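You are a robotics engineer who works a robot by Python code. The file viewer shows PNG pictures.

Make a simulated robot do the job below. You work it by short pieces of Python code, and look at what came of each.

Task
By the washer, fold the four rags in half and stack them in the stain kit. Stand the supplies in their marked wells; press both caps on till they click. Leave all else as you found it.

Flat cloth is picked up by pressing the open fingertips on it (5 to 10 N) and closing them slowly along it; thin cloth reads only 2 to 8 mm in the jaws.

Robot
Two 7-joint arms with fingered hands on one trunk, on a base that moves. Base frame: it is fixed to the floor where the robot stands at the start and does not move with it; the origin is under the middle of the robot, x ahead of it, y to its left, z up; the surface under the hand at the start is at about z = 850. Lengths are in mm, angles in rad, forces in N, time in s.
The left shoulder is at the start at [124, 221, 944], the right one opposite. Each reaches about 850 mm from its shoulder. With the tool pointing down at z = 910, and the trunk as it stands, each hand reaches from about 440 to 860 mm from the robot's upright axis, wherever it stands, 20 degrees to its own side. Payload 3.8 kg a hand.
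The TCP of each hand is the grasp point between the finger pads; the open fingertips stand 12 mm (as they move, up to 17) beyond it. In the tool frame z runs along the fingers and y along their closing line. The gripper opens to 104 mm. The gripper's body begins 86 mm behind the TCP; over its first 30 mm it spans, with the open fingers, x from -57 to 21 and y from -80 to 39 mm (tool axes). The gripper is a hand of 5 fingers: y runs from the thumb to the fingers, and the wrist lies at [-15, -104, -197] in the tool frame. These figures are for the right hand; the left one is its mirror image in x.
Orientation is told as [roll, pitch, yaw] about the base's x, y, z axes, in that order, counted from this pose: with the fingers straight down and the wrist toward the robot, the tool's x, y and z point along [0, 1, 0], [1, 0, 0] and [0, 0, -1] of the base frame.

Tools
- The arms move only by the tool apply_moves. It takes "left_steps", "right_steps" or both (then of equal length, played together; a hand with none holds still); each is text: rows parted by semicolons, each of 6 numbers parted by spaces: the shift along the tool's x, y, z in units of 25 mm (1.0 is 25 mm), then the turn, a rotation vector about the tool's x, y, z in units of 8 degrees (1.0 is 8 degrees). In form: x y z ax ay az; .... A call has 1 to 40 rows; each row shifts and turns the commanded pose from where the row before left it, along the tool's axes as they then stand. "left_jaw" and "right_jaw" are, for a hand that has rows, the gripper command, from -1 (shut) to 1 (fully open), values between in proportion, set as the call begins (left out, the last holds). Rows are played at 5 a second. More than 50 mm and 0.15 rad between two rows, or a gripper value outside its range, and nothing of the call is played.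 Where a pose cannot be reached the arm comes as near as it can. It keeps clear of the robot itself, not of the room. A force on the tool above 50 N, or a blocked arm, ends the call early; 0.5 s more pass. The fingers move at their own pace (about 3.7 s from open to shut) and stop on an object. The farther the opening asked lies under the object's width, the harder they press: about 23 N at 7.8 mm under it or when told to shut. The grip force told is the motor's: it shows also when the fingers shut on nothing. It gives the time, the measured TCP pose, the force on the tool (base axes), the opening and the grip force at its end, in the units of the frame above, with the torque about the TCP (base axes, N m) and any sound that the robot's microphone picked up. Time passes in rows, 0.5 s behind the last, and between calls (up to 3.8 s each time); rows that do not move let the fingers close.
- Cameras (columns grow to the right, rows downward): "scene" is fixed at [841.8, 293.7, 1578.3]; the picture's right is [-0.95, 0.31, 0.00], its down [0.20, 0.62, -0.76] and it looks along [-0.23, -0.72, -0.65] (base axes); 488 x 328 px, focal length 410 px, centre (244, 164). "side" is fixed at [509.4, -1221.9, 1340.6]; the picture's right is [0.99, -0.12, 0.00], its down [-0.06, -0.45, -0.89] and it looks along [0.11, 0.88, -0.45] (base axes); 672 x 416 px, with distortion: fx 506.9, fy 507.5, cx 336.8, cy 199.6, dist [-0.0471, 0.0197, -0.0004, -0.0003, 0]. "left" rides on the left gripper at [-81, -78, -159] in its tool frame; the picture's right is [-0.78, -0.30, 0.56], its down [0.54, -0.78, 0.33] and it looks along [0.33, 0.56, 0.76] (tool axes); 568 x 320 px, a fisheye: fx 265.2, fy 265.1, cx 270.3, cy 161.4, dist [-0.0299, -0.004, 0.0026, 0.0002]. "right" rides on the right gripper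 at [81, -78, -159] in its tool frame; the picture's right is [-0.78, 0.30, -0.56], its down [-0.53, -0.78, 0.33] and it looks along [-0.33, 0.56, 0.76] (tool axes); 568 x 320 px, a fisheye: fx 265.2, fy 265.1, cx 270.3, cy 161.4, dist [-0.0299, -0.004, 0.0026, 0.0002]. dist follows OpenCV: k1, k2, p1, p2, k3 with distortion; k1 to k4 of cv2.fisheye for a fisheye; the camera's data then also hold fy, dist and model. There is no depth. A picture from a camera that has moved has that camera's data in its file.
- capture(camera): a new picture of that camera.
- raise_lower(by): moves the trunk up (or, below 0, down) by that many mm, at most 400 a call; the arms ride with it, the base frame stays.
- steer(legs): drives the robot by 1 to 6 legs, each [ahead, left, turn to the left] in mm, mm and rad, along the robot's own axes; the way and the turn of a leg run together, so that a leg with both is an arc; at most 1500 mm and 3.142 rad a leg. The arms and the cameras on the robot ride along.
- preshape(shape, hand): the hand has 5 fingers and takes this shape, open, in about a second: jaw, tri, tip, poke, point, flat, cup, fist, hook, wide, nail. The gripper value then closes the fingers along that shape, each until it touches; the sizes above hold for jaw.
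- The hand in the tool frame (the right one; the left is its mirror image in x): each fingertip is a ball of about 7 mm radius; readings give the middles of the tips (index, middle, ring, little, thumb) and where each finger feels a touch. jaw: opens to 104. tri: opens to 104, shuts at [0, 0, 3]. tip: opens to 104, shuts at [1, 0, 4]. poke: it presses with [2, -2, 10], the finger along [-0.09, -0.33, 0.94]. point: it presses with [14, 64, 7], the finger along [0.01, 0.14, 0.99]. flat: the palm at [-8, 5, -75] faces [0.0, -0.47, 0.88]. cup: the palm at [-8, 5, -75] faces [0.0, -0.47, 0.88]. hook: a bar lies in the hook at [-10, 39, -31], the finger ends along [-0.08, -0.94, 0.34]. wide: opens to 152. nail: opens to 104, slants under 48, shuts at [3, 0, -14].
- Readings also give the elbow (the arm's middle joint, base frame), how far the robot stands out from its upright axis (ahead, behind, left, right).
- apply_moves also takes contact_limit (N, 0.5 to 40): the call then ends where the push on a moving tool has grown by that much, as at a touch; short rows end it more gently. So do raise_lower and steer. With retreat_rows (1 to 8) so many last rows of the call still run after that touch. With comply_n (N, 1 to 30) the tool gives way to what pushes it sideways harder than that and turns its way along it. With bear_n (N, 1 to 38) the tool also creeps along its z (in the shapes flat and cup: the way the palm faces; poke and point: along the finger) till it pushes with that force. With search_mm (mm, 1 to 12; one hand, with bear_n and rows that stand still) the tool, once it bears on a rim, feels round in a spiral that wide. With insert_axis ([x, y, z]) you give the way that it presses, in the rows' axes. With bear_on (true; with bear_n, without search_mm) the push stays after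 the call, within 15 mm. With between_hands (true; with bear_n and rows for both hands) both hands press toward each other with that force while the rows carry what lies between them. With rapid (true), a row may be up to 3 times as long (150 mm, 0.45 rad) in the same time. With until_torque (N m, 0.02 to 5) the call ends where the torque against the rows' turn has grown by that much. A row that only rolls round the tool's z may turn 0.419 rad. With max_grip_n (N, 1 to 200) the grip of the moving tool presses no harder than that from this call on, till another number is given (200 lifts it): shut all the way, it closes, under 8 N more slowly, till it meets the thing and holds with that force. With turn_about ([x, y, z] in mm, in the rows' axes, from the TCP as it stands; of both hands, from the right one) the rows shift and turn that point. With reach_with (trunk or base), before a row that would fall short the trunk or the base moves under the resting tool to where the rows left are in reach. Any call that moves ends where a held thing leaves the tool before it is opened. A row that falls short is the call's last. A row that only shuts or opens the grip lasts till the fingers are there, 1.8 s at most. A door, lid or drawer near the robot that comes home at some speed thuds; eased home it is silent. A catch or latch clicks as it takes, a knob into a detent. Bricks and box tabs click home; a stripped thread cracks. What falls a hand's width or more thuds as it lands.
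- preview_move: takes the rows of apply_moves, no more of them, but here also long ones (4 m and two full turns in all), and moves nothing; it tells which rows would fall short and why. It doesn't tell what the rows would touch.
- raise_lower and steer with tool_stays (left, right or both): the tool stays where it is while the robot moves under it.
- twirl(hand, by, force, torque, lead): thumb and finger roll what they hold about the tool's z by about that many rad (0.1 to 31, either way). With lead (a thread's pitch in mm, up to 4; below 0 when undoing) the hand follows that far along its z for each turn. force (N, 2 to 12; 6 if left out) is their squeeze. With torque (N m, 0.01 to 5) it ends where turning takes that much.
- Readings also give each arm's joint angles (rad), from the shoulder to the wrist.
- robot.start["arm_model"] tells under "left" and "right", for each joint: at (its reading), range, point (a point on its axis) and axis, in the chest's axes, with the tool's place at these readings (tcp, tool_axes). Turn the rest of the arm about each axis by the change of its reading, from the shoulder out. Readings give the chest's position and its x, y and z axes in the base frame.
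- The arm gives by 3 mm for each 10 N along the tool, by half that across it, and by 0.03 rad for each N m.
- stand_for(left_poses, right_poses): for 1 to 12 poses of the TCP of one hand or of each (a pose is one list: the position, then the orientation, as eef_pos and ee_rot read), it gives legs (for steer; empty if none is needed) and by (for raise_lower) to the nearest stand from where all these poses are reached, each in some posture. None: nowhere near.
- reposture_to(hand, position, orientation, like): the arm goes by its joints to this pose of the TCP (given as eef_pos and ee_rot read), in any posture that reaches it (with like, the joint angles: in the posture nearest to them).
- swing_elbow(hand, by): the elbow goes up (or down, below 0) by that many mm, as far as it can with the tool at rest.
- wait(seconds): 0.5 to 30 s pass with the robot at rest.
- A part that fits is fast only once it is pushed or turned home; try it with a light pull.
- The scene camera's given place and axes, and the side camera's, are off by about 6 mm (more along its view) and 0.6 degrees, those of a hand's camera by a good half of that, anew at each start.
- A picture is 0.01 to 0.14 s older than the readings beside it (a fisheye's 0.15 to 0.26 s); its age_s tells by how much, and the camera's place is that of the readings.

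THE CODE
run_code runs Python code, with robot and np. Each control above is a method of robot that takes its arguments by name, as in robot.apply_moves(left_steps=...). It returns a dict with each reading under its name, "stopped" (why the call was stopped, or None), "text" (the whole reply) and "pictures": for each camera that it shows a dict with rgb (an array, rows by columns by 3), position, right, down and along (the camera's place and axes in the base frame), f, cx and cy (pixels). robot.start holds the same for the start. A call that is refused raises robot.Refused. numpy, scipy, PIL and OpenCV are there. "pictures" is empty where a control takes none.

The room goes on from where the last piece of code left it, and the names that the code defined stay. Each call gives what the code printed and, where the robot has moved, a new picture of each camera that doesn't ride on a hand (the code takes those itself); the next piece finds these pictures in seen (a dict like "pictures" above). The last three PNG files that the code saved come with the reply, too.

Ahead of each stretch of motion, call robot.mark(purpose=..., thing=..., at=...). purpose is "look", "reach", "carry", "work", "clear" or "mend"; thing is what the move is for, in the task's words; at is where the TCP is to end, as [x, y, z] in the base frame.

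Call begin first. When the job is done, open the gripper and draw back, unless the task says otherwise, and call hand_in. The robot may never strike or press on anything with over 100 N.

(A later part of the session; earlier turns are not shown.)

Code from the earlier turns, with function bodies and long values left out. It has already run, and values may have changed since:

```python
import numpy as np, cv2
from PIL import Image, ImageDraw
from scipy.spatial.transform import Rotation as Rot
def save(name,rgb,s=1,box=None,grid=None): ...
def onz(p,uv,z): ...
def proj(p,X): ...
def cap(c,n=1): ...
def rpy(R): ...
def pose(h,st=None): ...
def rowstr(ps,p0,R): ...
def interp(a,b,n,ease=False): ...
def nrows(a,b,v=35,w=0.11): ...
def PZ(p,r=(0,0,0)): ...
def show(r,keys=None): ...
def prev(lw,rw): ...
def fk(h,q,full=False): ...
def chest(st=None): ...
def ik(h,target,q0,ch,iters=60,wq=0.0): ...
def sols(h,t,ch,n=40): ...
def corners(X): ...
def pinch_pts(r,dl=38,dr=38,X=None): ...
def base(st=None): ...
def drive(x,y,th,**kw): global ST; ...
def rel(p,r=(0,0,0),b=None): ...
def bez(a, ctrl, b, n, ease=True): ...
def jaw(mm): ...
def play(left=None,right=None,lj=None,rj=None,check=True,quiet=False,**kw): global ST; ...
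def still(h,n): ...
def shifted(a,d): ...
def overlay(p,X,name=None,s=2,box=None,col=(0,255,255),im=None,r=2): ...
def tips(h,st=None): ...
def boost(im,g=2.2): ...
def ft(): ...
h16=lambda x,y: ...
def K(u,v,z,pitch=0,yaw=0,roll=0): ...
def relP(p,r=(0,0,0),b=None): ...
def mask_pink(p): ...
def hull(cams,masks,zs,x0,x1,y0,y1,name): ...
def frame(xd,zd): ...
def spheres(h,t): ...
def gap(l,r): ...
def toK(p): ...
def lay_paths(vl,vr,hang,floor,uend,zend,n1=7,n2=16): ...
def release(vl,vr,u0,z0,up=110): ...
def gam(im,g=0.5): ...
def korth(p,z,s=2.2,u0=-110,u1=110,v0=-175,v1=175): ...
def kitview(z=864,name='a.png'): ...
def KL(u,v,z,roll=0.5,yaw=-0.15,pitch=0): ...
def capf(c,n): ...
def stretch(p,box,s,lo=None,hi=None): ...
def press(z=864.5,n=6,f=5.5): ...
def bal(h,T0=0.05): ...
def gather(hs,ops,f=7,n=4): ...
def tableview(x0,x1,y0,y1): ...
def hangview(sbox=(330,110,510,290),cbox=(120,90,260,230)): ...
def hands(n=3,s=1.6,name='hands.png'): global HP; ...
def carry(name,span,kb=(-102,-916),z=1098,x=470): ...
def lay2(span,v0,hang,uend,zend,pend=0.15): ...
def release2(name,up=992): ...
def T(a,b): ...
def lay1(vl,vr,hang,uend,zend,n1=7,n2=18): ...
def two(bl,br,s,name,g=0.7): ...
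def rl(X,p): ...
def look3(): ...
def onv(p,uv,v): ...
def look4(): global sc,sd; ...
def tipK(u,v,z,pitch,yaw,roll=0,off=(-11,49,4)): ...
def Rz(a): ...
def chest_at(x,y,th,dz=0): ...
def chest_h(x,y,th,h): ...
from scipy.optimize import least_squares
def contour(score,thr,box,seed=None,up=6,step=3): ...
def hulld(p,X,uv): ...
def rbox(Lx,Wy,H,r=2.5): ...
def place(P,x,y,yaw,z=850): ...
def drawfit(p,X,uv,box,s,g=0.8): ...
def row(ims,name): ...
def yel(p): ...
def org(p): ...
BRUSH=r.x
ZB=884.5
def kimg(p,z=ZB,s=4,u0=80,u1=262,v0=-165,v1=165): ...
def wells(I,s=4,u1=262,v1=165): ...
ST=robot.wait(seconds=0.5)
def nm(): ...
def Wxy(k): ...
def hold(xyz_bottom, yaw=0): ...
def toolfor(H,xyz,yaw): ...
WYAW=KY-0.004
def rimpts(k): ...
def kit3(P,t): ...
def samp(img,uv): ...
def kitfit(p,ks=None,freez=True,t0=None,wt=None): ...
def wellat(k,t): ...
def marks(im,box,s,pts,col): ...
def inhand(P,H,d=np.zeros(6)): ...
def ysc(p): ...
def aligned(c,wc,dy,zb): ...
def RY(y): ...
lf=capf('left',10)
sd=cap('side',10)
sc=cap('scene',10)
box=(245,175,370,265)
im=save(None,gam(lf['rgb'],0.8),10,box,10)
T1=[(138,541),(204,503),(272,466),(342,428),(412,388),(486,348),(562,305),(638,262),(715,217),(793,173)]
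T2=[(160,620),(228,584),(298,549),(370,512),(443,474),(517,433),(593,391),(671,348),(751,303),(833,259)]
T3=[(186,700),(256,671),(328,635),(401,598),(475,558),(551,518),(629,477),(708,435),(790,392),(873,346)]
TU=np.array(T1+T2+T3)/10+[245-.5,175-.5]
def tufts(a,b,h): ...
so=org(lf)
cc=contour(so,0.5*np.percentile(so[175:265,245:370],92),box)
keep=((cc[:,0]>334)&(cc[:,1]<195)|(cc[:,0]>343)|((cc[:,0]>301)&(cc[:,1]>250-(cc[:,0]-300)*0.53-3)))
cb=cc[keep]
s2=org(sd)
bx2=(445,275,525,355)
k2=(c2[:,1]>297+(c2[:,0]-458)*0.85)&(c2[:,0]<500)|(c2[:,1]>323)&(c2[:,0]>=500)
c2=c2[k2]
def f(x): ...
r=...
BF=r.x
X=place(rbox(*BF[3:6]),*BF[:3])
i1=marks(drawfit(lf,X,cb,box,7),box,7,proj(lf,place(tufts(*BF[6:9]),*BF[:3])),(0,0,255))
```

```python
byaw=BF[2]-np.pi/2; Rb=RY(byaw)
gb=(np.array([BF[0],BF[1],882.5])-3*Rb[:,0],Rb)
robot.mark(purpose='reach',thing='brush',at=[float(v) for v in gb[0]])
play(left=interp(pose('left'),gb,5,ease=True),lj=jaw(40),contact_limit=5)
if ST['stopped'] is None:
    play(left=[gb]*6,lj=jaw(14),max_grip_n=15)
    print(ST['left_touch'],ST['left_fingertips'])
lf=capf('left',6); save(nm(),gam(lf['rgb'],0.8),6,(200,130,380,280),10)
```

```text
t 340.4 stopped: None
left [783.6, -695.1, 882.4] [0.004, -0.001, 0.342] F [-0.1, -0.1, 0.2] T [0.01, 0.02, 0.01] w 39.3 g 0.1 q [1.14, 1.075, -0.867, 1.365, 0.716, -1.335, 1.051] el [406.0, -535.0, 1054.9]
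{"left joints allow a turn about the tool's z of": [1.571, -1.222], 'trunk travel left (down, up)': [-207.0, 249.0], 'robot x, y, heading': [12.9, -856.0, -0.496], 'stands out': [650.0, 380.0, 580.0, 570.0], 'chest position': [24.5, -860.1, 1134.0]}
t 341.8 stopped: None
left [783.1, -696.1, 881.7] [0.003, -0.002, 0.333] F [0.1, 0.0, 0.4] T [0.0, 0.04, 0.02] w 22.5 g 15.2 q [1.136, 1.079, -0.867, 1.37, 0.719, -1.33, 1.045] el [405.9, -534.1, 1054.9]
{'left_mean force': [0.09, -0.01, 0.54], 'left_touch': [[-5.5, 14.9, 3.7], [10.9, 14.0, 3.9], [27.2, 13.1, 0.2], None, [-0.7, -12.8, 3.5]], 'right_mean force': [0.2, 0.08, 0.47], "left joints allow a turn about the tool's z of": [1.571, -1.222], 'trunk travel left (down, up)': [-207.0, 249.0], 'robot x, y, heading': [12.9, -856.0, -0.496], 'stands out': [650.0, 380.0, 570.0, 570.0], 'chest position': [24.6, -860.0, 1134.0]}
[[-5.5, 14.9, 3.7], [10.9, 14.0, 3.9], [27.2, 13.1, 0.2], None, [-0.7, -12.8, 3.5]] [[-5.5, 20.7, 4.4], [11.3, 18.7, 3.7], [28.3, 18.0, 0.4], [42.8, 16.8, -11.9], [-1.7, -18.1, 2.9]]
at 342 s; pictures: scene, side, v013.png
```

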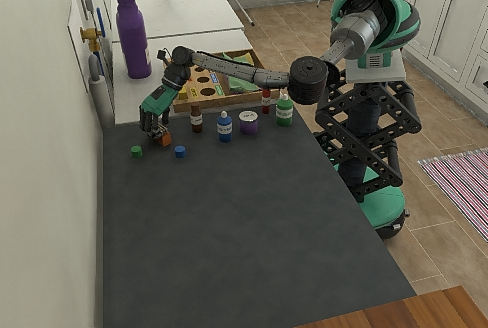

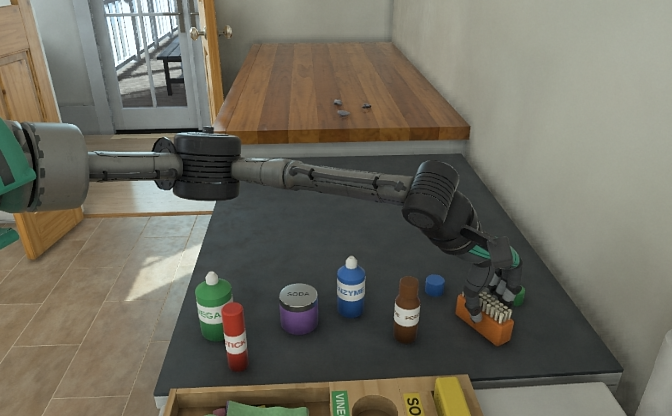

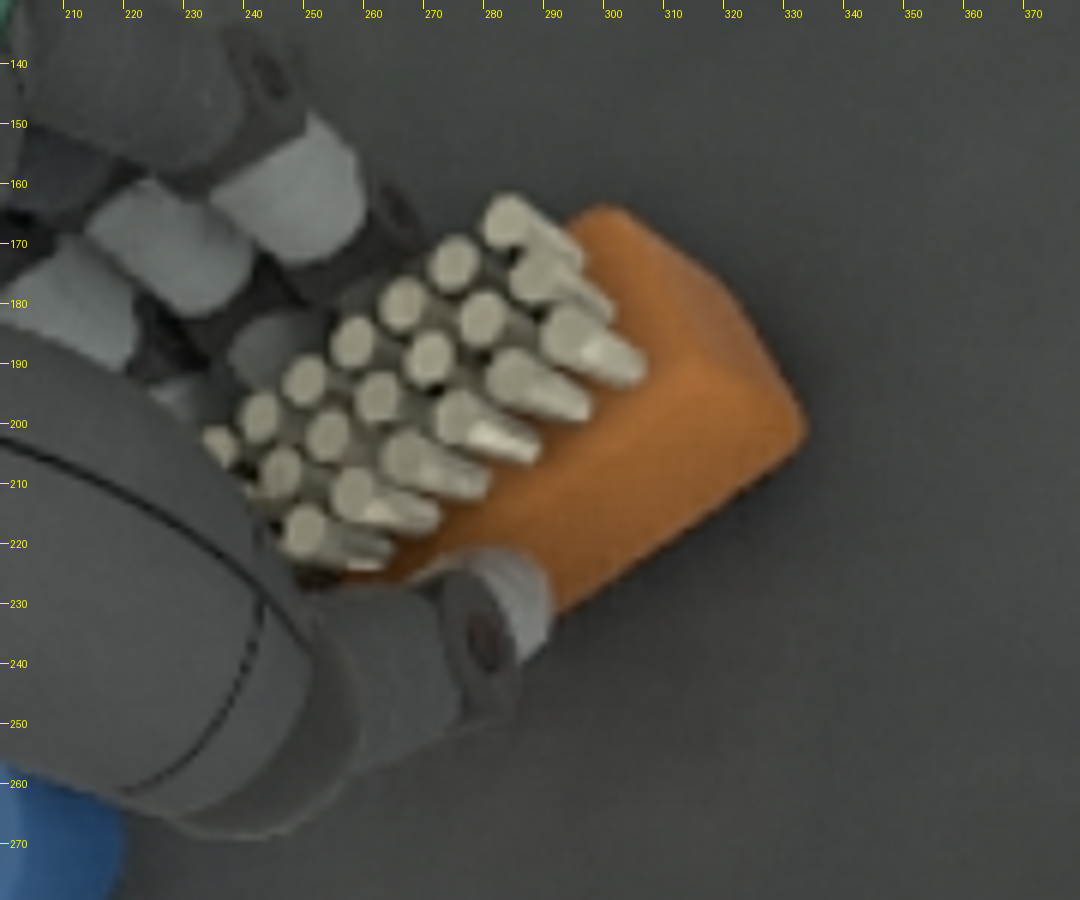

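```python
TB=tufts(*BF[6:9]); BB=rbox(*BF[3:6])
print(np.round(proj(lf,place(TB,*BF[:3]))[[9,19,29,8,18,28]],1))
# hand-picked tuft tops (picture px at scale 6, box origin 200,130)
pk={9:(509,220),8:(454,262),7:(402,303),6:(353,341),5:(305,380),4:(261,417),18:(482,316),17:(429,357),16:(378,396),15:(328,435),14:(281,473),25:(354,492),24:(306,530),19:(535,276),29:(566,333),28:(511,376),27:(458,416),26:(405,456)}
idx=list(pk); UV=np.array([pk[i] for i in idx])/6+[200-.5,130-.5]
def brushfit(lf,H,UV=None,idx=None,pri=(0.05,0.05,0.3,8,8,1)):
    so=org(lf); bx=(250,150,350,250)
    cc=contour(so,0.5*np.percentile(so[150:250,250:350],92),bx)
    k=((cc[:,0]>300)&(cc[:,1]<175))|(cc[:,0]>311)|((cc[:,0]>294)&(cc[:,1]>210))
    cb=cc[k]
    def f(d):
        r=[0.5*hulld(lf,inhand(BB,H,d)[0],cb),d*np.array(pri)]
        if UV is not None: r.append((proj(lf,inhand(TB[idx],H,d)[0])-UV).ravel())
        return np.concatenate(r)
    r=least_squares(f,np.zeros(6),loss='soft_l1',f_scale=0.5,x_scale=[1,1,1,.02,.02,.02]); d=r.x
    X,c,Ro=inhand(BB,H,d)
    print('d',np.round(d,3),'c',np.round(c,1),'rpy',np.round(Rot.from_matrix(Ro).as_euler('xyz'),3),'res',np.median(abs(r.fun)))
    b2=(220,150,350,250)
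    return d,c,Ro,marks(drawfit(lf,X,cb,b2,8),b2,8,proj(lf,inhand(TB,H,d)[0]),(0,0,255))
H=hold((BF[0],BF[1],850),BF[2])
d,c,Ro,im=brushfit(lf,H,UV,idx); im.save(nm())
print(H)
```

```text
[[286.2 170.7]
 [290.4 180.9]
 [294.7 191.5]
 [277.  176.6]
 [280.9 186.8]
 [284.9 197.4]]
d [ 0.17  0.6   0.33  0.   -0.01  0.11] c [ 782.9 -692.2  849.7] rpy [ 0.   -0.01  2.01] res 0.0605747088313251
(array([ 3.46,  0.4 , 31.71]), array([[ 1., -0.,  0.],
       [-0., -1.,  0.],
       [ 0., -0., -1.]]))
at 342 s; pictures: v014.png
```

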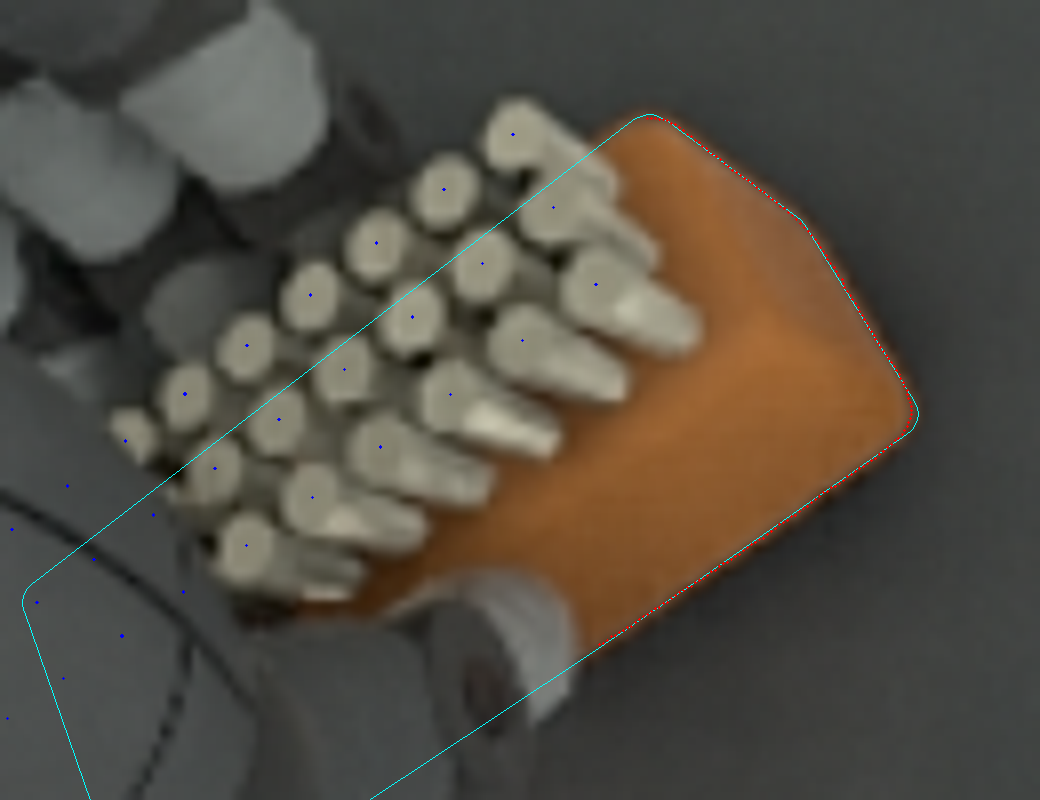

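```python
def upd(H,d): return (H[0]+d[:3],H[1]@Rot.from_rotvec(d[3:]).as_matrix())
H=upd(H,d*np.array([1,1,1,0,0,1]))
tg=toolfor(H,(*Wxy('BRU'),ZB+10),WYAW+np.pi/2)
a=pose('left'); print(tg[0],rpy(tg[1]))
P=bez(a,[a[0]+[0,0,85],np.r_[(a[0][:2]+tg[0][:2])/2+[25,0],985],tg[0]+[8,0,55]],tg,16)+[tg]*4
for p in P: print(np.round(p[0],1),end=' ')
robot.mark(purpose='carry',thing='brush',at=[float(v) for v in tg[0]])
play(left=P)
lf=capf('left',10); t=kitfit(lf,wt={'BRU':1})
d,c,Ro,im=brushfit(lf,H); im.save(nm())
save(nm(),gam(lf['rgb'],0.8),2)
print(wellat('BRU',t),ST['left_touch'])
```

```text
[ 669.58 -967.33  926.53] [ 0.   -0.   -0.17]
[ 782.8 -697.4  894.6] [ 781.4 -702.8  910.2] [ 778.3 -714.1  926. ] [ 773.3 -730.9  939.7] [ 766.8 -751.7  950.7] [ 758.9 -774.9  959. ] [ 750.  -799.7  964.9] [ 740.3 -825.1  968.8] [ 730.1 -850.5  970.7] [ 719.5 -875.3  970.7] [ 708.8 -898.8  968.8] [ 698.3 -920.4  964.9] [ 688.3 -939.4  958.9] [ 679.5 -954.7  950.2] [ 672.8 -964.5  938.7] [ 669.6 -967.3  926.5] [ 669.6 -967.3  926.5] [ 669.6 -967.3  926.5] [ 669.6 -967.3  926.5] [ 669.6 -967.3  926.5] t 345.9 stopped: None
left [668.5, -966.6, 927.8] [0.002, -0.003, -0.175] F [0.1, 0.0, 0.0] T [0.02, 0.03, 0.01] w 23.4 g 15.4 q [1.292, 0.698, -0.974, 1.606, 0.668, -1.529, 1.002] el [441.0, -641.9, 1039.0]
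{'left_mean force': [0.18, -0.13, -0.23], 'left_touch': [[-5.1, 14.6, 3.9], [10.2, 14.0, 2.8], [27.6, 13.0, 0.3], None, [1.6, -12.8, 2.2]], 'right_mean force': [0.09, -0.05, 0.41], "left joints allow a turn about the tool's z of": [2.094, -1.571], 'trunk travel left (down, up)': [-207.0, 249.0], 'robot x, y, heading': [12.9, -856.0, -0.496], 'stands out': [690.0, 380.0, 470.0, 570.0], 'chest position': [24.8, -860.2, 1133.3]}
kit [-0.99  1.73 -0.    0.01] n {'VIN': 0, 'ENZ': 22, 'PER': 43, 'STK': 41, 'SOAP': 2, 'BRU': 12, 'SODA': 42} res 0.16
d [-16.69 -22.77 -52.25   0.55  -0.48  -0.46] c [ 644.7 -975.7  947.9] rpy [ 0.66 -0.31  0.92] res 3.372172660910195
[ 670.36 -962.13  884.51] [[-5.1, 14.6, 3.9], [10.2, 14.0, 2.8], [27.6, 13.0, 0.3], None, [1.6, -12.8, 2.2]]
at 346 s; pictures: scene, side, v015.png, v016.png
```

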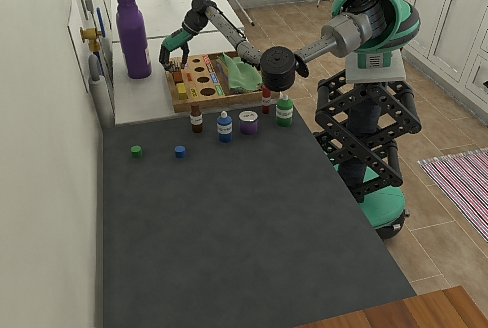

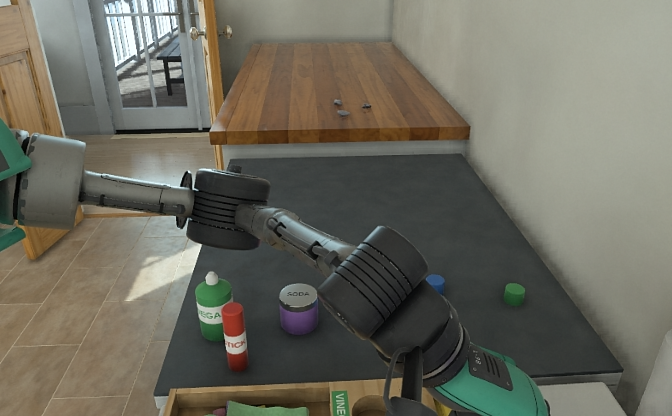

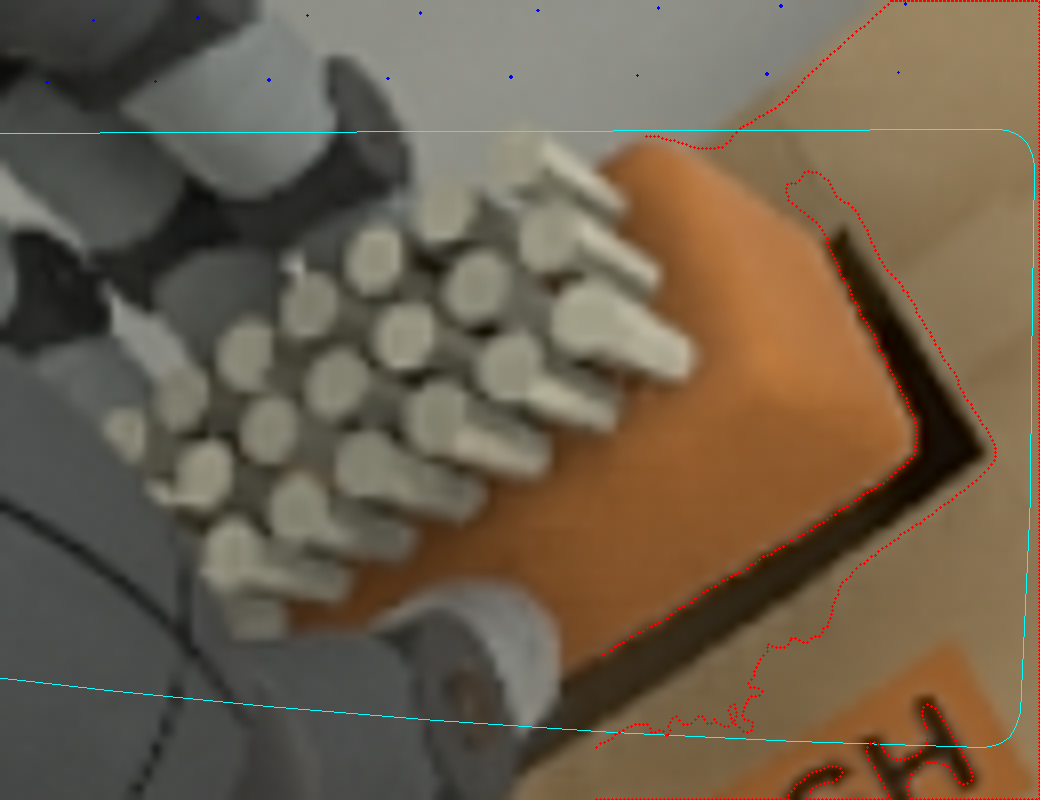

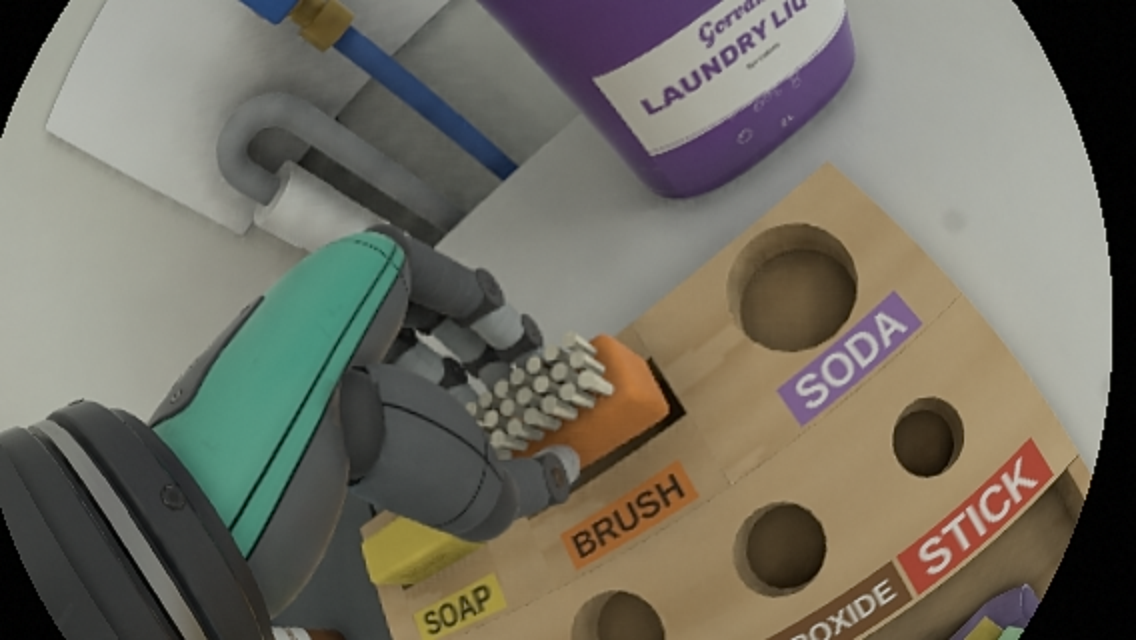

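```python
pk={8:(443,207),7:(374,259),6:(308,305),5:(245,354),4:(181,396),18:(475,285),17:(404,335),16:(336,383),15:(269,429),14:(203,474),25:(299,509),24:(234,552),28:(509,368),19:(550,237)}
idx=list(pk); UV=np.array([pk[i] for i in idx])/8+[220-.5,150-.5]
rg=lf['rgb'][...,0]-lf['rgb'][...,1]
cc=contour(rg,40,(250,160,340,240),seed=(310,200)); c1=cc[(cc[:,0]>299)&(cc[:,1]<178)]
cc=contour(rg,28,(290,182,338,236),seed=(310,200)); c2=cc[((cc[:,0]>324)&(cc[:,1]>184)&(cc[:,0]<336)&(cc[:,1]<212))|((cc[:,1]>208)&(cc[:,0]>295)&(cc[:,0]<325)&(cc[:,1]<234))]
cb=np.vstack([c1,c2])
f=lambda d:np.r_[0.4*hulld(lf,inhand(BB,H,d)[0],cb),d*np.array((0.05,0.05,0.3,5,5,1)),(proj(lf,inhand(TB[idx],H,d)[0])-UV).ravel()]
r=least_squares(f,np.zeros(6),loss='soft_l1',f_scale=0.5,x_scale=[1,1,1,.02,.02,.02]); d=r.x
X,c,Ro=inhand(BB,H,d)
print('d',np.round(d,3).tolist(),'c',np.round(c,1),'rpy',np.round(Rot.from_matrix(Ro).as_euler('xyz'),3).tolist(),'res',np.median(abs(r.fun)))
b2=(220,150,360,260)
im=marks(drawfit(lf,X,cb,b2,8),b2,8,proj(lf,inhand(TB,H,d)[0]),(0,0,255)); im=marks(im,b2,8,kitfit.q,(0,255,0)); im.save(nm())
print(t.tolist(),wellat('BRU',t),WYAW+t[2]+np.pi/2)
```

```text
d [-0.151, -0.099, 0.48, 0.016, 0.017, -0.067] c [ 670.1 -963.3  895.3] rpy [0.015, 0.019, 1.44] res 0.05632919358862125
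[-0.9863875350973144, 1.7331160698268109, -0.0018846332588292095, 0.010800221520015668] [ 670.36 -962.13  884.51] 1.5099116935360672
at 346 s; pictures: v017.png
```

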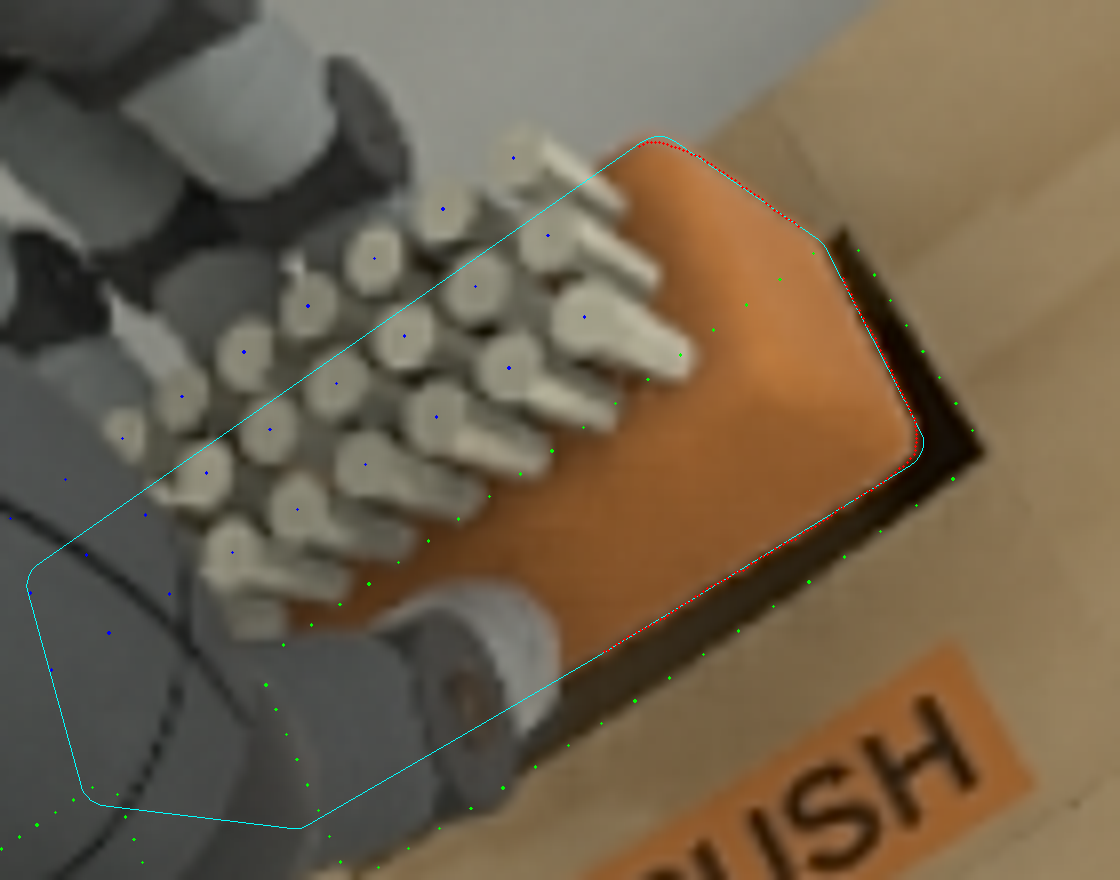

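```python
H=upd(H,d); wc=wellat('BRU',t); wy=WYAW+t[2]+np.pi/2
g1=toolfor(H,(wc[0],wc[1],ZB+6),wy); g2=toolfor(H,(wc[0],wc[1],858),wy)
print(g1[0],rpy(g1[1]),g2[0])
robot.mark(purpose='carry',thing='brush',at=[float(v) for v in g2[0]])
play(left=interp(pose('left'),g1,3)+[g1]+interp(g1,g2,8),contact_limit=3)
print(inhand(BB,H)[1],ST['left_touch'])
lf=capf('left',6); save(nm(),gam(lf['rgb'],0.8),5,(180,120,380,290))
```

```text
[ 668.49 -966.12  922.92] [ 0.02 -0.02 -0.1 ] [ 668.49 -966.12  890.42]
t 348.9 stopped: stopped in row 12 (left hand): the force on the tool changed by as much as was asked; the commanded pose now lies on the row's line, as far along as the tool got
left [668.9, -966.0, 896.4] [0.021, -0.018, -0.106] F [0.3, -0.3, 0.4] T [0.04, 0.02, 0.03] w 23.4 g 14.6 q [1.264, 0.686, -1.03, 1.593, 0.6, -1.517, 1.096] el [438.9, -645.0, 1029.8]
{'left_touch': [[-6.2, 14.8, 3.8], [11.1, 12.9, 3.4], [28.7, 13.0, 0.2], None, [0.8, -13.7, 2.7]], "left joints allow a turn about the tool's z of": [2.094, -1.571], 'trunk travel left (down, up)': [-207.0, 250.0], 'robot x, y, heading': [13.0, -856.0, -0.496], 'stands out': [690.0, 380.0, 470.0, 570.0], 'chest position': [24.8, -860.3, 1133.0], 'stopped in row 12 (left hand)': "the force on the tool changed by as much as was asked; the commanded pose now lies on the row's line, as far along as the tool got"}
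[ 670.81 -962.02  863.98] [[-6.2, 14.8, 3.8], [11.1, 12.9, 3.4], [28.7, 13.0, 0.2], None, [0.8, -13.7, 2.7]]
at 349 s; pictures: scene, side, v018.png
```

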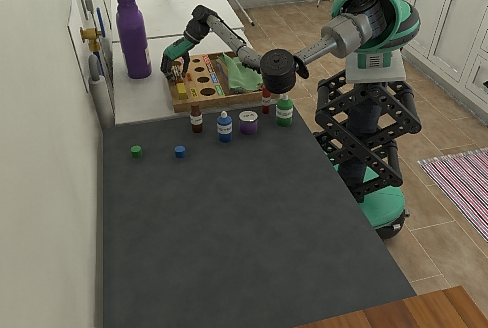

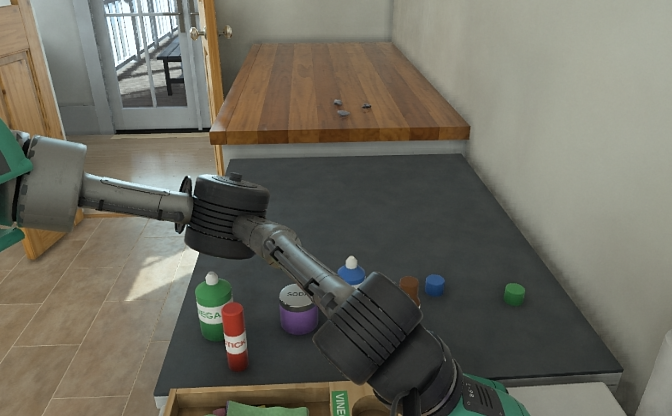

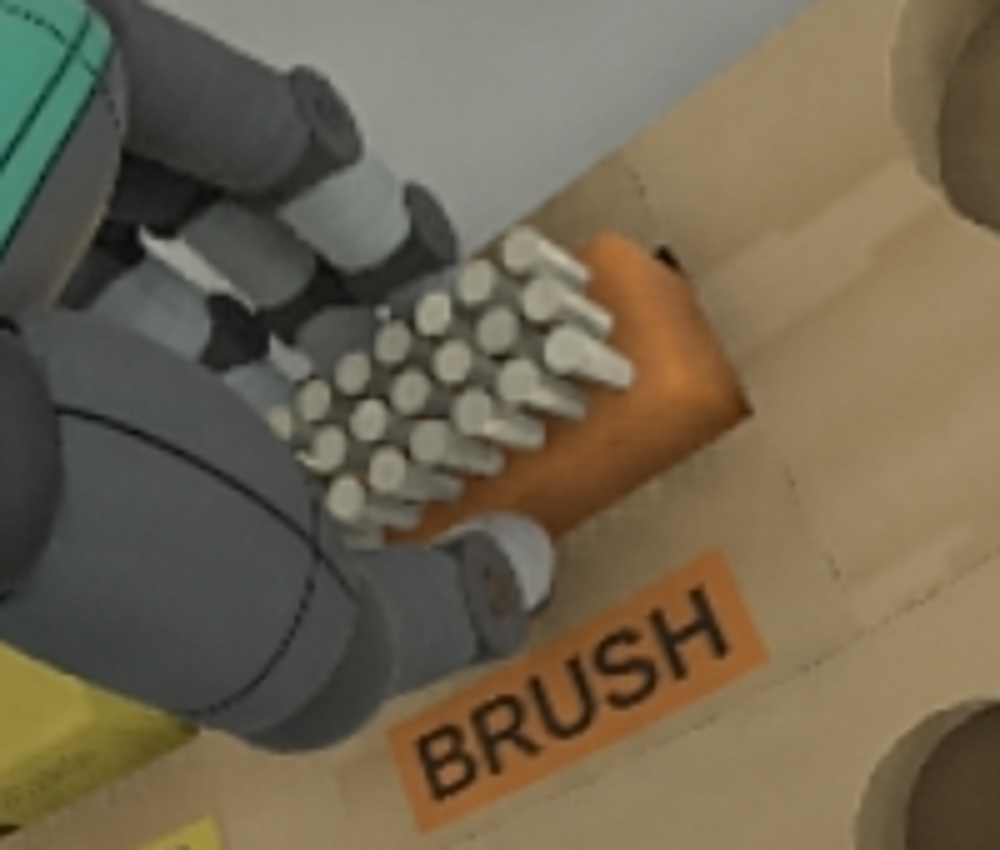

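```python
rt=capf('right',4); save(nm(),gam(rt['rgb'],0.8),2,None,20)
print(base(),pose('right')[0])
q=proj(rt,np.array([[434,-1307,850.],[300,-1389,850],[434,-1307,1015.],[520,-1250,850]])); print(q)
```

```text
[  13.  -856.    -0.5] [  300.4 -1388.9  1016.3]
[[219.06 143.56]
 [192.21 240.42]
 [284.77  77.66]
 [231.62  98.16]]
at 349 s; pictures: v019.png
```

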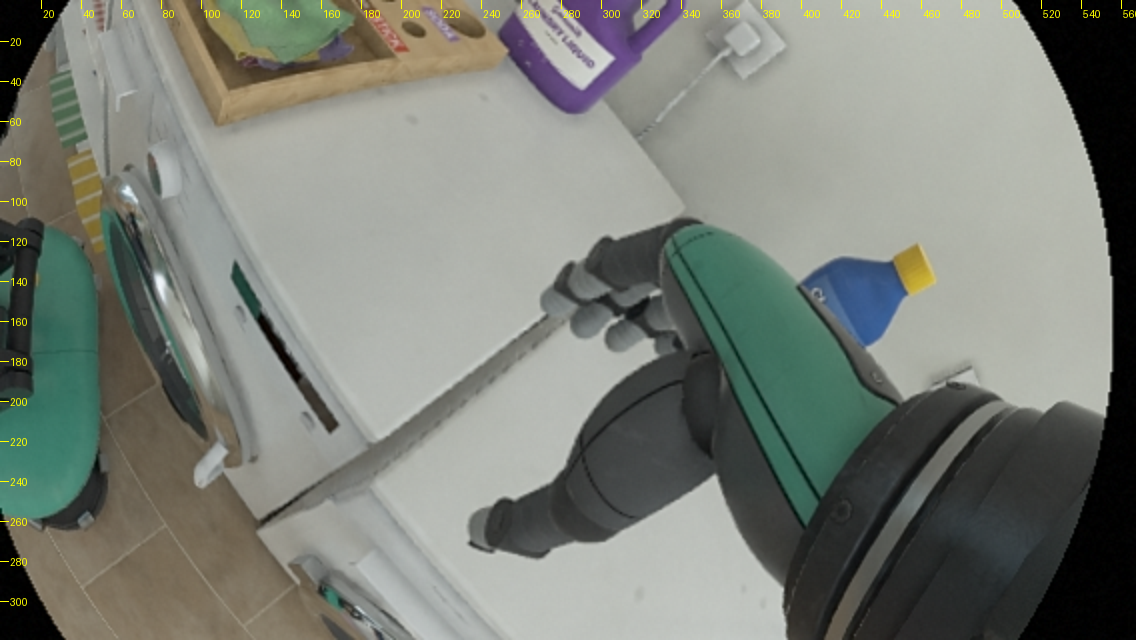

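```python
lf=capf('left',6); sc=cap('scene',8)
def purp(p):
    r=p['rgb'].astype(float); return (r[...,0]+r[...,2])/2-r[...,1]
ims=[]; CT={}
for n_,p,bx in (('l',lf,(150,0,460,140)),('r',rt,(230,0,380,80)),('s',sc,(105,0,165,85))):
    s=purp(p); thr=0.45*np.percentile(s[bx[1]:bx[3],bx[0]:bx[2]],95)
    c=contour(s,thr,bx,up=4,step=6); CT[n_]=c
    sc_=3 if n_=='l' else 4 if n_=='r' else 5
    ims.append(marks(save(None,gam(p['rgb'],.8),sc_,bx,20),bx,sc_,c,(255,255,0)))
row(ims,nm())
print(Wxy('SODA'))
```

```text
[  665.41 -1073.68]
at 349 s; pictures: v020.png
```

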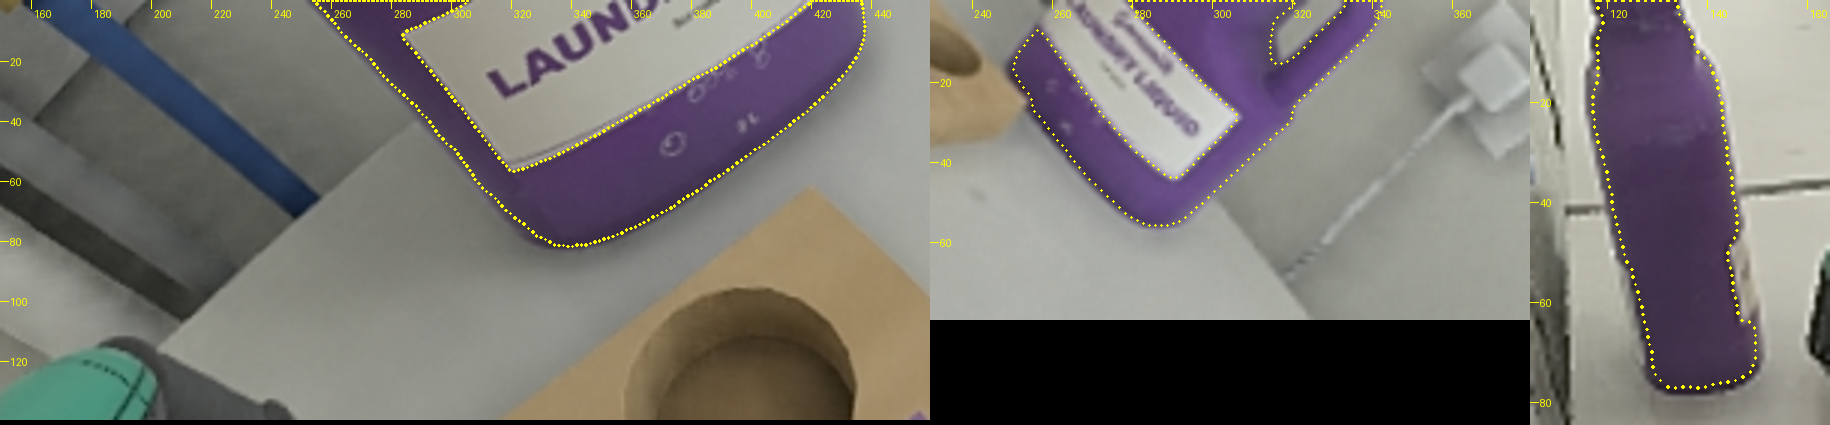

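```python
for z in (850,856):
    print(z,[np.round(onz(lf,uv,z)[:2]).tolist() for uv in [(322,75),(330,80),(340,82),(360,77),(380,67),(400,54),(420,38),(434,22),(438,8)]])
    print(z,[np.round(onz(rt,uv,z)[:2]).tolist() for uv in [(254,26),(262,36),(272,48),(280,55),(287,56),(294,53)]])
print('kit corner',onz(lf,(419,62),ZB))
```

```text
850 [[787.0, -1063.0], [774.0, -1065.0], [762.0, -1071.0], [750.0, -1090.0], [744.0, -1112.0], [740.0, -1137.0], [740.0, -1168.0], [744.0, -1197.0], [755.0, -1220.0]]
850 [[757.0, -1092.0], [753.0, -1129.0], [750.0, -1172.0], [757.0, -1198.0], [782.0, -1207.0], [825.0, -1205.0]]
856 [[781.0, -1063.0], [768.0, -1065.0], [757.0, -1070.0], [745.0, -1088.0], [739.0, -1110.0], [736.0, -1134.0], [735.0, -1164.0], [739.0, -1193.0], [750.0, -1215.0]]
856 [[746.0, -1096.0], [742.0, -1134.0], [739.0, -1176.0], [746.0, -1201.0], [771.0, -1210.0], [813.0, -1208.0]]
kit corner [  694.63 -1125.56   884.5 ]
at 349 s; pictures: none, as the robot has not moved
```

```python
a=pose('left'); Rp=RY(-0.15)
hp=(np.array([669.5,-695.5,972.])-2.5*Rp[:,0],Rp)
up=(a[0]+[0,0,30],a[1])
robot.mark(purpose='clear',thing='brush',at=[float(v) for v in up[0]])
play(left=still('left',3)+interp(a,up,2),lj=jaw(40),quiet=True)
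robot.mark(purpose='reach',thing='peroxide',at=[float(v) for v in hp[0]])
play(left=bez(up,[up[0]+[0,10,60],hp[0]+[0,-70,25]],hp,13)+[hp]*4,lj=jaw(54))
lf=capf('left',10); sd=cap('side',10)
save(nm(),gam(lf['rgb'],0.8),2)
save(nm(),gam(sd['rgb'],0.8),5,(180,235,470,385),10)
```

```text
t 354.6 stopped: None
left [667.4, -697.8, 971.0] [-0.003, 0.002, -0.143] F [0.1, -0.2, 0.4] T [0.05, 0.03, 0.02] w 51.9 g 0.1 q [1.025, 1.567, -0.742, 1.923, 1.18, -1.199, 0.768] el [329.8, -442.1, 1129.9]
{'left_mean force': [0.09, -0.19, 0.4], 'right_mean force': [0.17, -0.23, 0.6], "left joints allow a turn about the tool's z of": [2.094, -1.047], 'trunk travel left (down, up)': [-207.0, 250.0], 'robot x, y, heading': [12.9, -856.0, -0.496], 'stands out': [580.0, 380.0, 570.0, 570.0], 'chest position': [24.5, -860.0, 1133.9]}
at 355 s; pictures: scene, side, v021.png, v022.png
```

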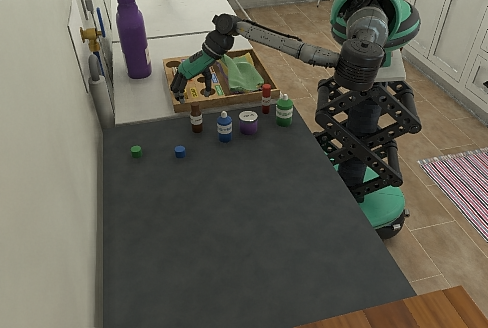

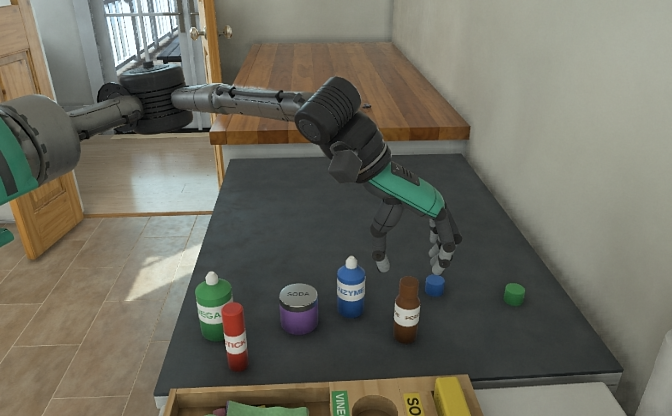

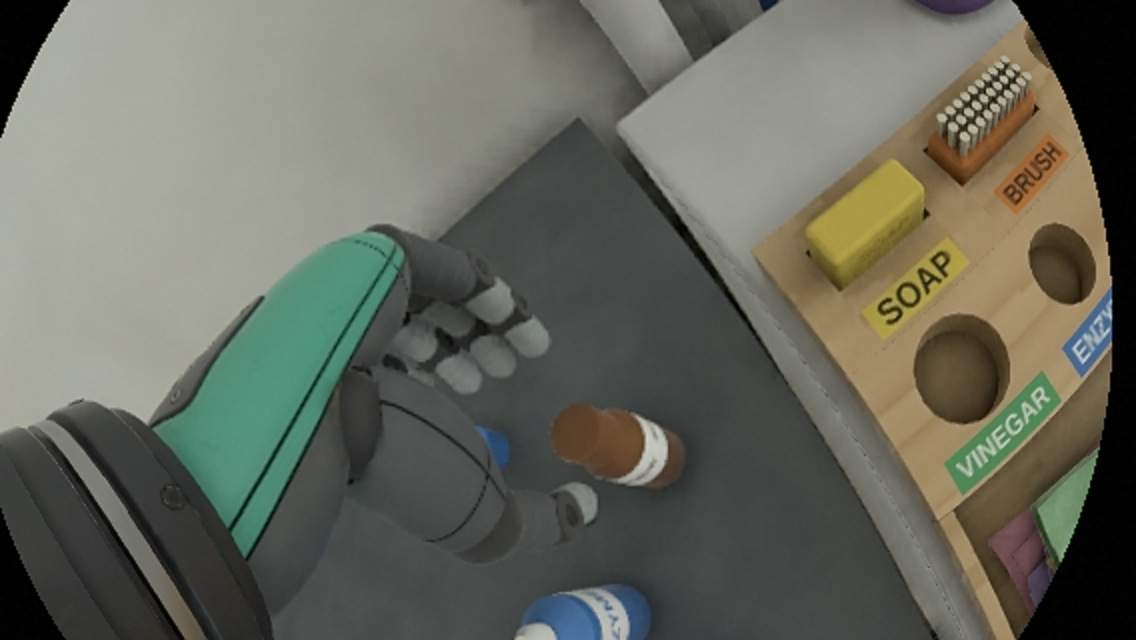

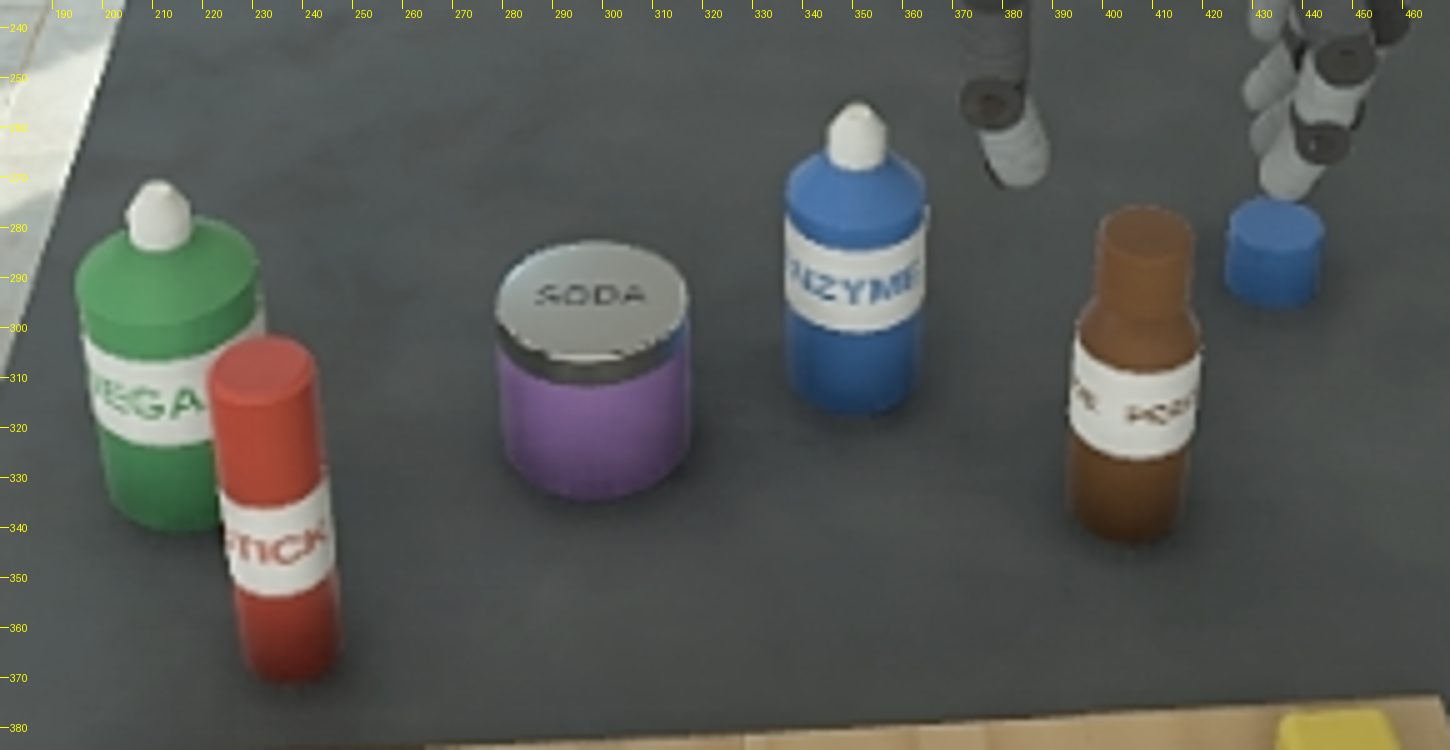

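```python
from scipy.spatial import ConvexHull
from scipy.ndimage import gaussian_filter1d
_a=np.linspace(0,2*np.pi,64,endpoint=False); _c=np.c_[np.cos(_a),np.sin(_a)]
def rings(pr): return np.vstack([np.c_[r*_c,np.full(len(_c),z)] for r,z in pr])
def sild(p,Xs,uv): return np.min([hulld(p,X,uv) for X in Xs],0)
def silpts(p,Xs,step=1.5):
    Q=[];N=[]
    for i,X in enumerate(Xs):
        q=proj(p,X); q=q[ConvexHull(q).vertices]; q=np.vstack([q,q[:1]]); s=np.r_[0,np.cumsum(np.linalg.norm(np.diff(q,axis=0),axis=1))]
        g=lambda t:np.c_[np.interp(t%s[-1],s,q[:,0]),np.interp(t%s[-1],s,q[:,1])]
        t=np.arange(0,s[-1],step); a=g(t); tg=g(t+.4)-g(t-.4); n=np.c_[tg[:,1],-tg[:,0]]; n/=np.linalg.norm(n,axis=1)[:,None]
        ok=np.ones(len(a),bool)
        for j,Y in enumerate(Xs):
            if j!=i: ok&=hulld(p,Y,a)>0.05
        Q.append(a[ok]);N.append(n[ok])
    return np.vstack(Q),np.vstack(N)
def edges(p,Xs,rad,isobj,mask=None):
    q,n=silpts(p,Xs); s=np.arange(-rad,rad+.01,.25); I=samp(p['rgb'],q[:,None]+s[None,:,None]*n[:,None])
    G=np.linalg.norm(gaussian_filter1d(I,2,axis=1,order=1,mode='nearest'),axis=2)
    In=samp(p['rgb'],q[:,None]+(s[None,:,None]-1.8)*n[:,None]); Ou=samp(p['rgb'],q[:,None]+(s[None,:,None]+2.2)*n[:,None])
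    good=isobj(In)&~isobj(Ou); G=G*good
    j=G.argmax(1); e=q+s[j][:,None]*n; ii=np.arange(len(q))
    ok=(G[ii,j]>1.2)&(j>0)&(j<len(s)-1)&good[ii,np.clip(j-1,0,len(s)-1)]&good[ii,np.clip(j+1,0,len(s)-1)]
    if mask is not None: ok&=mask(e)
    return e[ok]
def drawsil(p,Xs,e,s=8,m=14,extra=None):
    q,_=silpts(p,Xs,0.3); b=tuple(int(v) for v in (max(0,q[:,0].min()-m),max(0,q[:,1].min()-m),min(p['rgb'].shape[1],q[:,0].max()+m),min(p['rgb'].shape[0],q[:,1].max()+m)))
    im=save(None,gam(p['rgb'],.8),s,b); dr=ImageDraw.Draw(im)
    for a in q: dr.point(((a[0]+.5-b[0])*s,(a[1]+.5-b[1])*s),fill=(0,255,255))
    if e is not None: marks(im,b,s,e,(255,255,0))
    if extra is not None: marks(im,b,s,extra,(0,255,0))
    return im
isbrown=lambda c:(c[...,0]>1.42*c[...,1])&(c[...,1]>1.2*c[...,2])
isblue=lambda c:(c[...,2]>1.5*c[...,0])
isgreen=lambda c:(c[...,1]>1.45*c[...,0])&(c[...,1]>1.25*c[...,2])
isred=lambda c:(c[...,0]>1.9*c[...,1])
ispurp=lambda c:(c[...,2]>1.3*c[...,1])&(c[...,0]>1.1*c[...,1])
def perm(x): # R,hs,hn,rc,top
    return [rings([(x[0]-1.5,0),(x[0],1.5),(x[0],x[1]),(x[3]-1,x[2])]),rings([(x[3],x[2]),(x[3],x[4]-1),(x[3]-1,x[4])])]
def tablefit(model,x0,xy,views,isobj,wprior):
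    x=np.r_[xy,0,0,x0]
    pl=lambda x,k:[P+[x[0]+k*x[2],x[1]+k*x[3],850] for P in model(x[4:])]
    for rad in (7,4,2.5):
        E=[edges(p,pl(x,k),rad if k==0 else min(rad,4),isobj) for k,p in enumerate(views)]
        f=lambda x:np.concatenate([sild(p,pl(x,k),E[k]) for k,p in enumerate(views)]+[(x[4:]-x0)*wprior,x[2:4]*0.02])
        r=least_squares(f,x,loss='cauchy',f_scale=0.5 if rad<7 else 1.5); x=r.x
    print(np.round(x,1).tolist(),[len(e) for e in E],np.median(abs(r.fun)))
    row([drawsil(p,pl(x,k),E[k],7) for k,p in enumerate(views)],nm())
    return x
xp=tablefit(perm,np.array([15.5,64,74,11.5,94]),(669.5,-695.5),[lf,sd],isbrown,0.1)
```

```text
[667.4, -698.2, 2.8, 3.3, 14.9, 62.6, 71.6, 11.5, 98.0] [46, 37] 0.17243243060222113
at 355 s; pictures: v023.png
```

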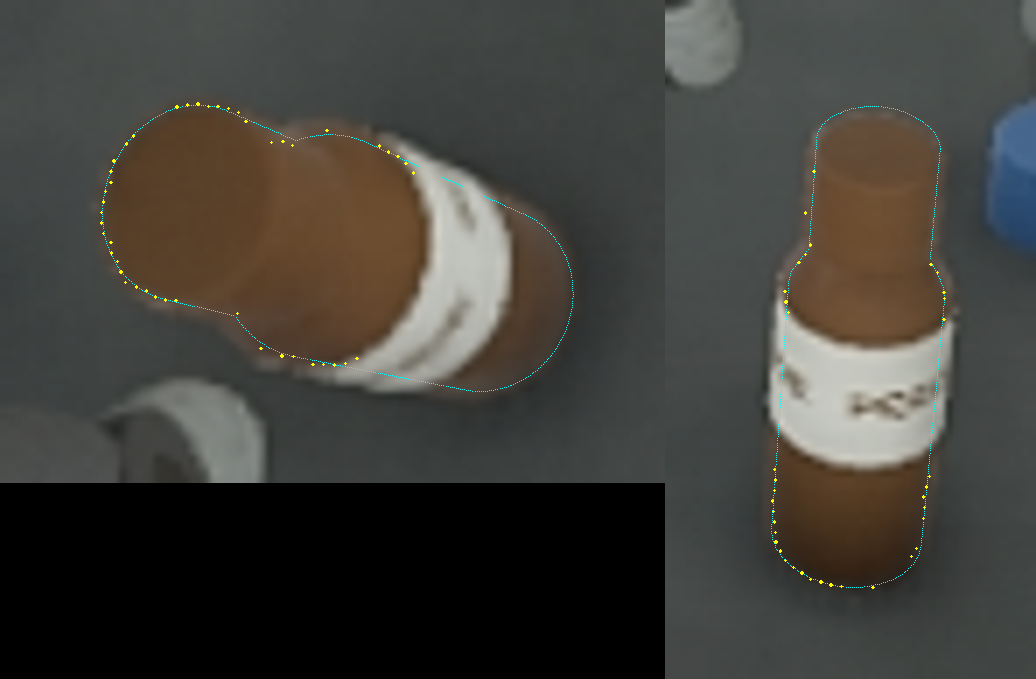

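```python
isbrown2=lambda c:(c[...,0]>1.07*c[...,1])|(c.min(-1)>150)
xp=tablefit(perm,np.array([16,64,74,11.5,94]),(667.5,-698),[lf,sd],isbrown2,0.1)
```

```text
[668.5, -697.0, 2.1, 4.2, 16.5, 63.6, 72.0, 12.5, 94.0] [104, 97] 0.2601493195337987
at 355 s; pictures: v024.png
```

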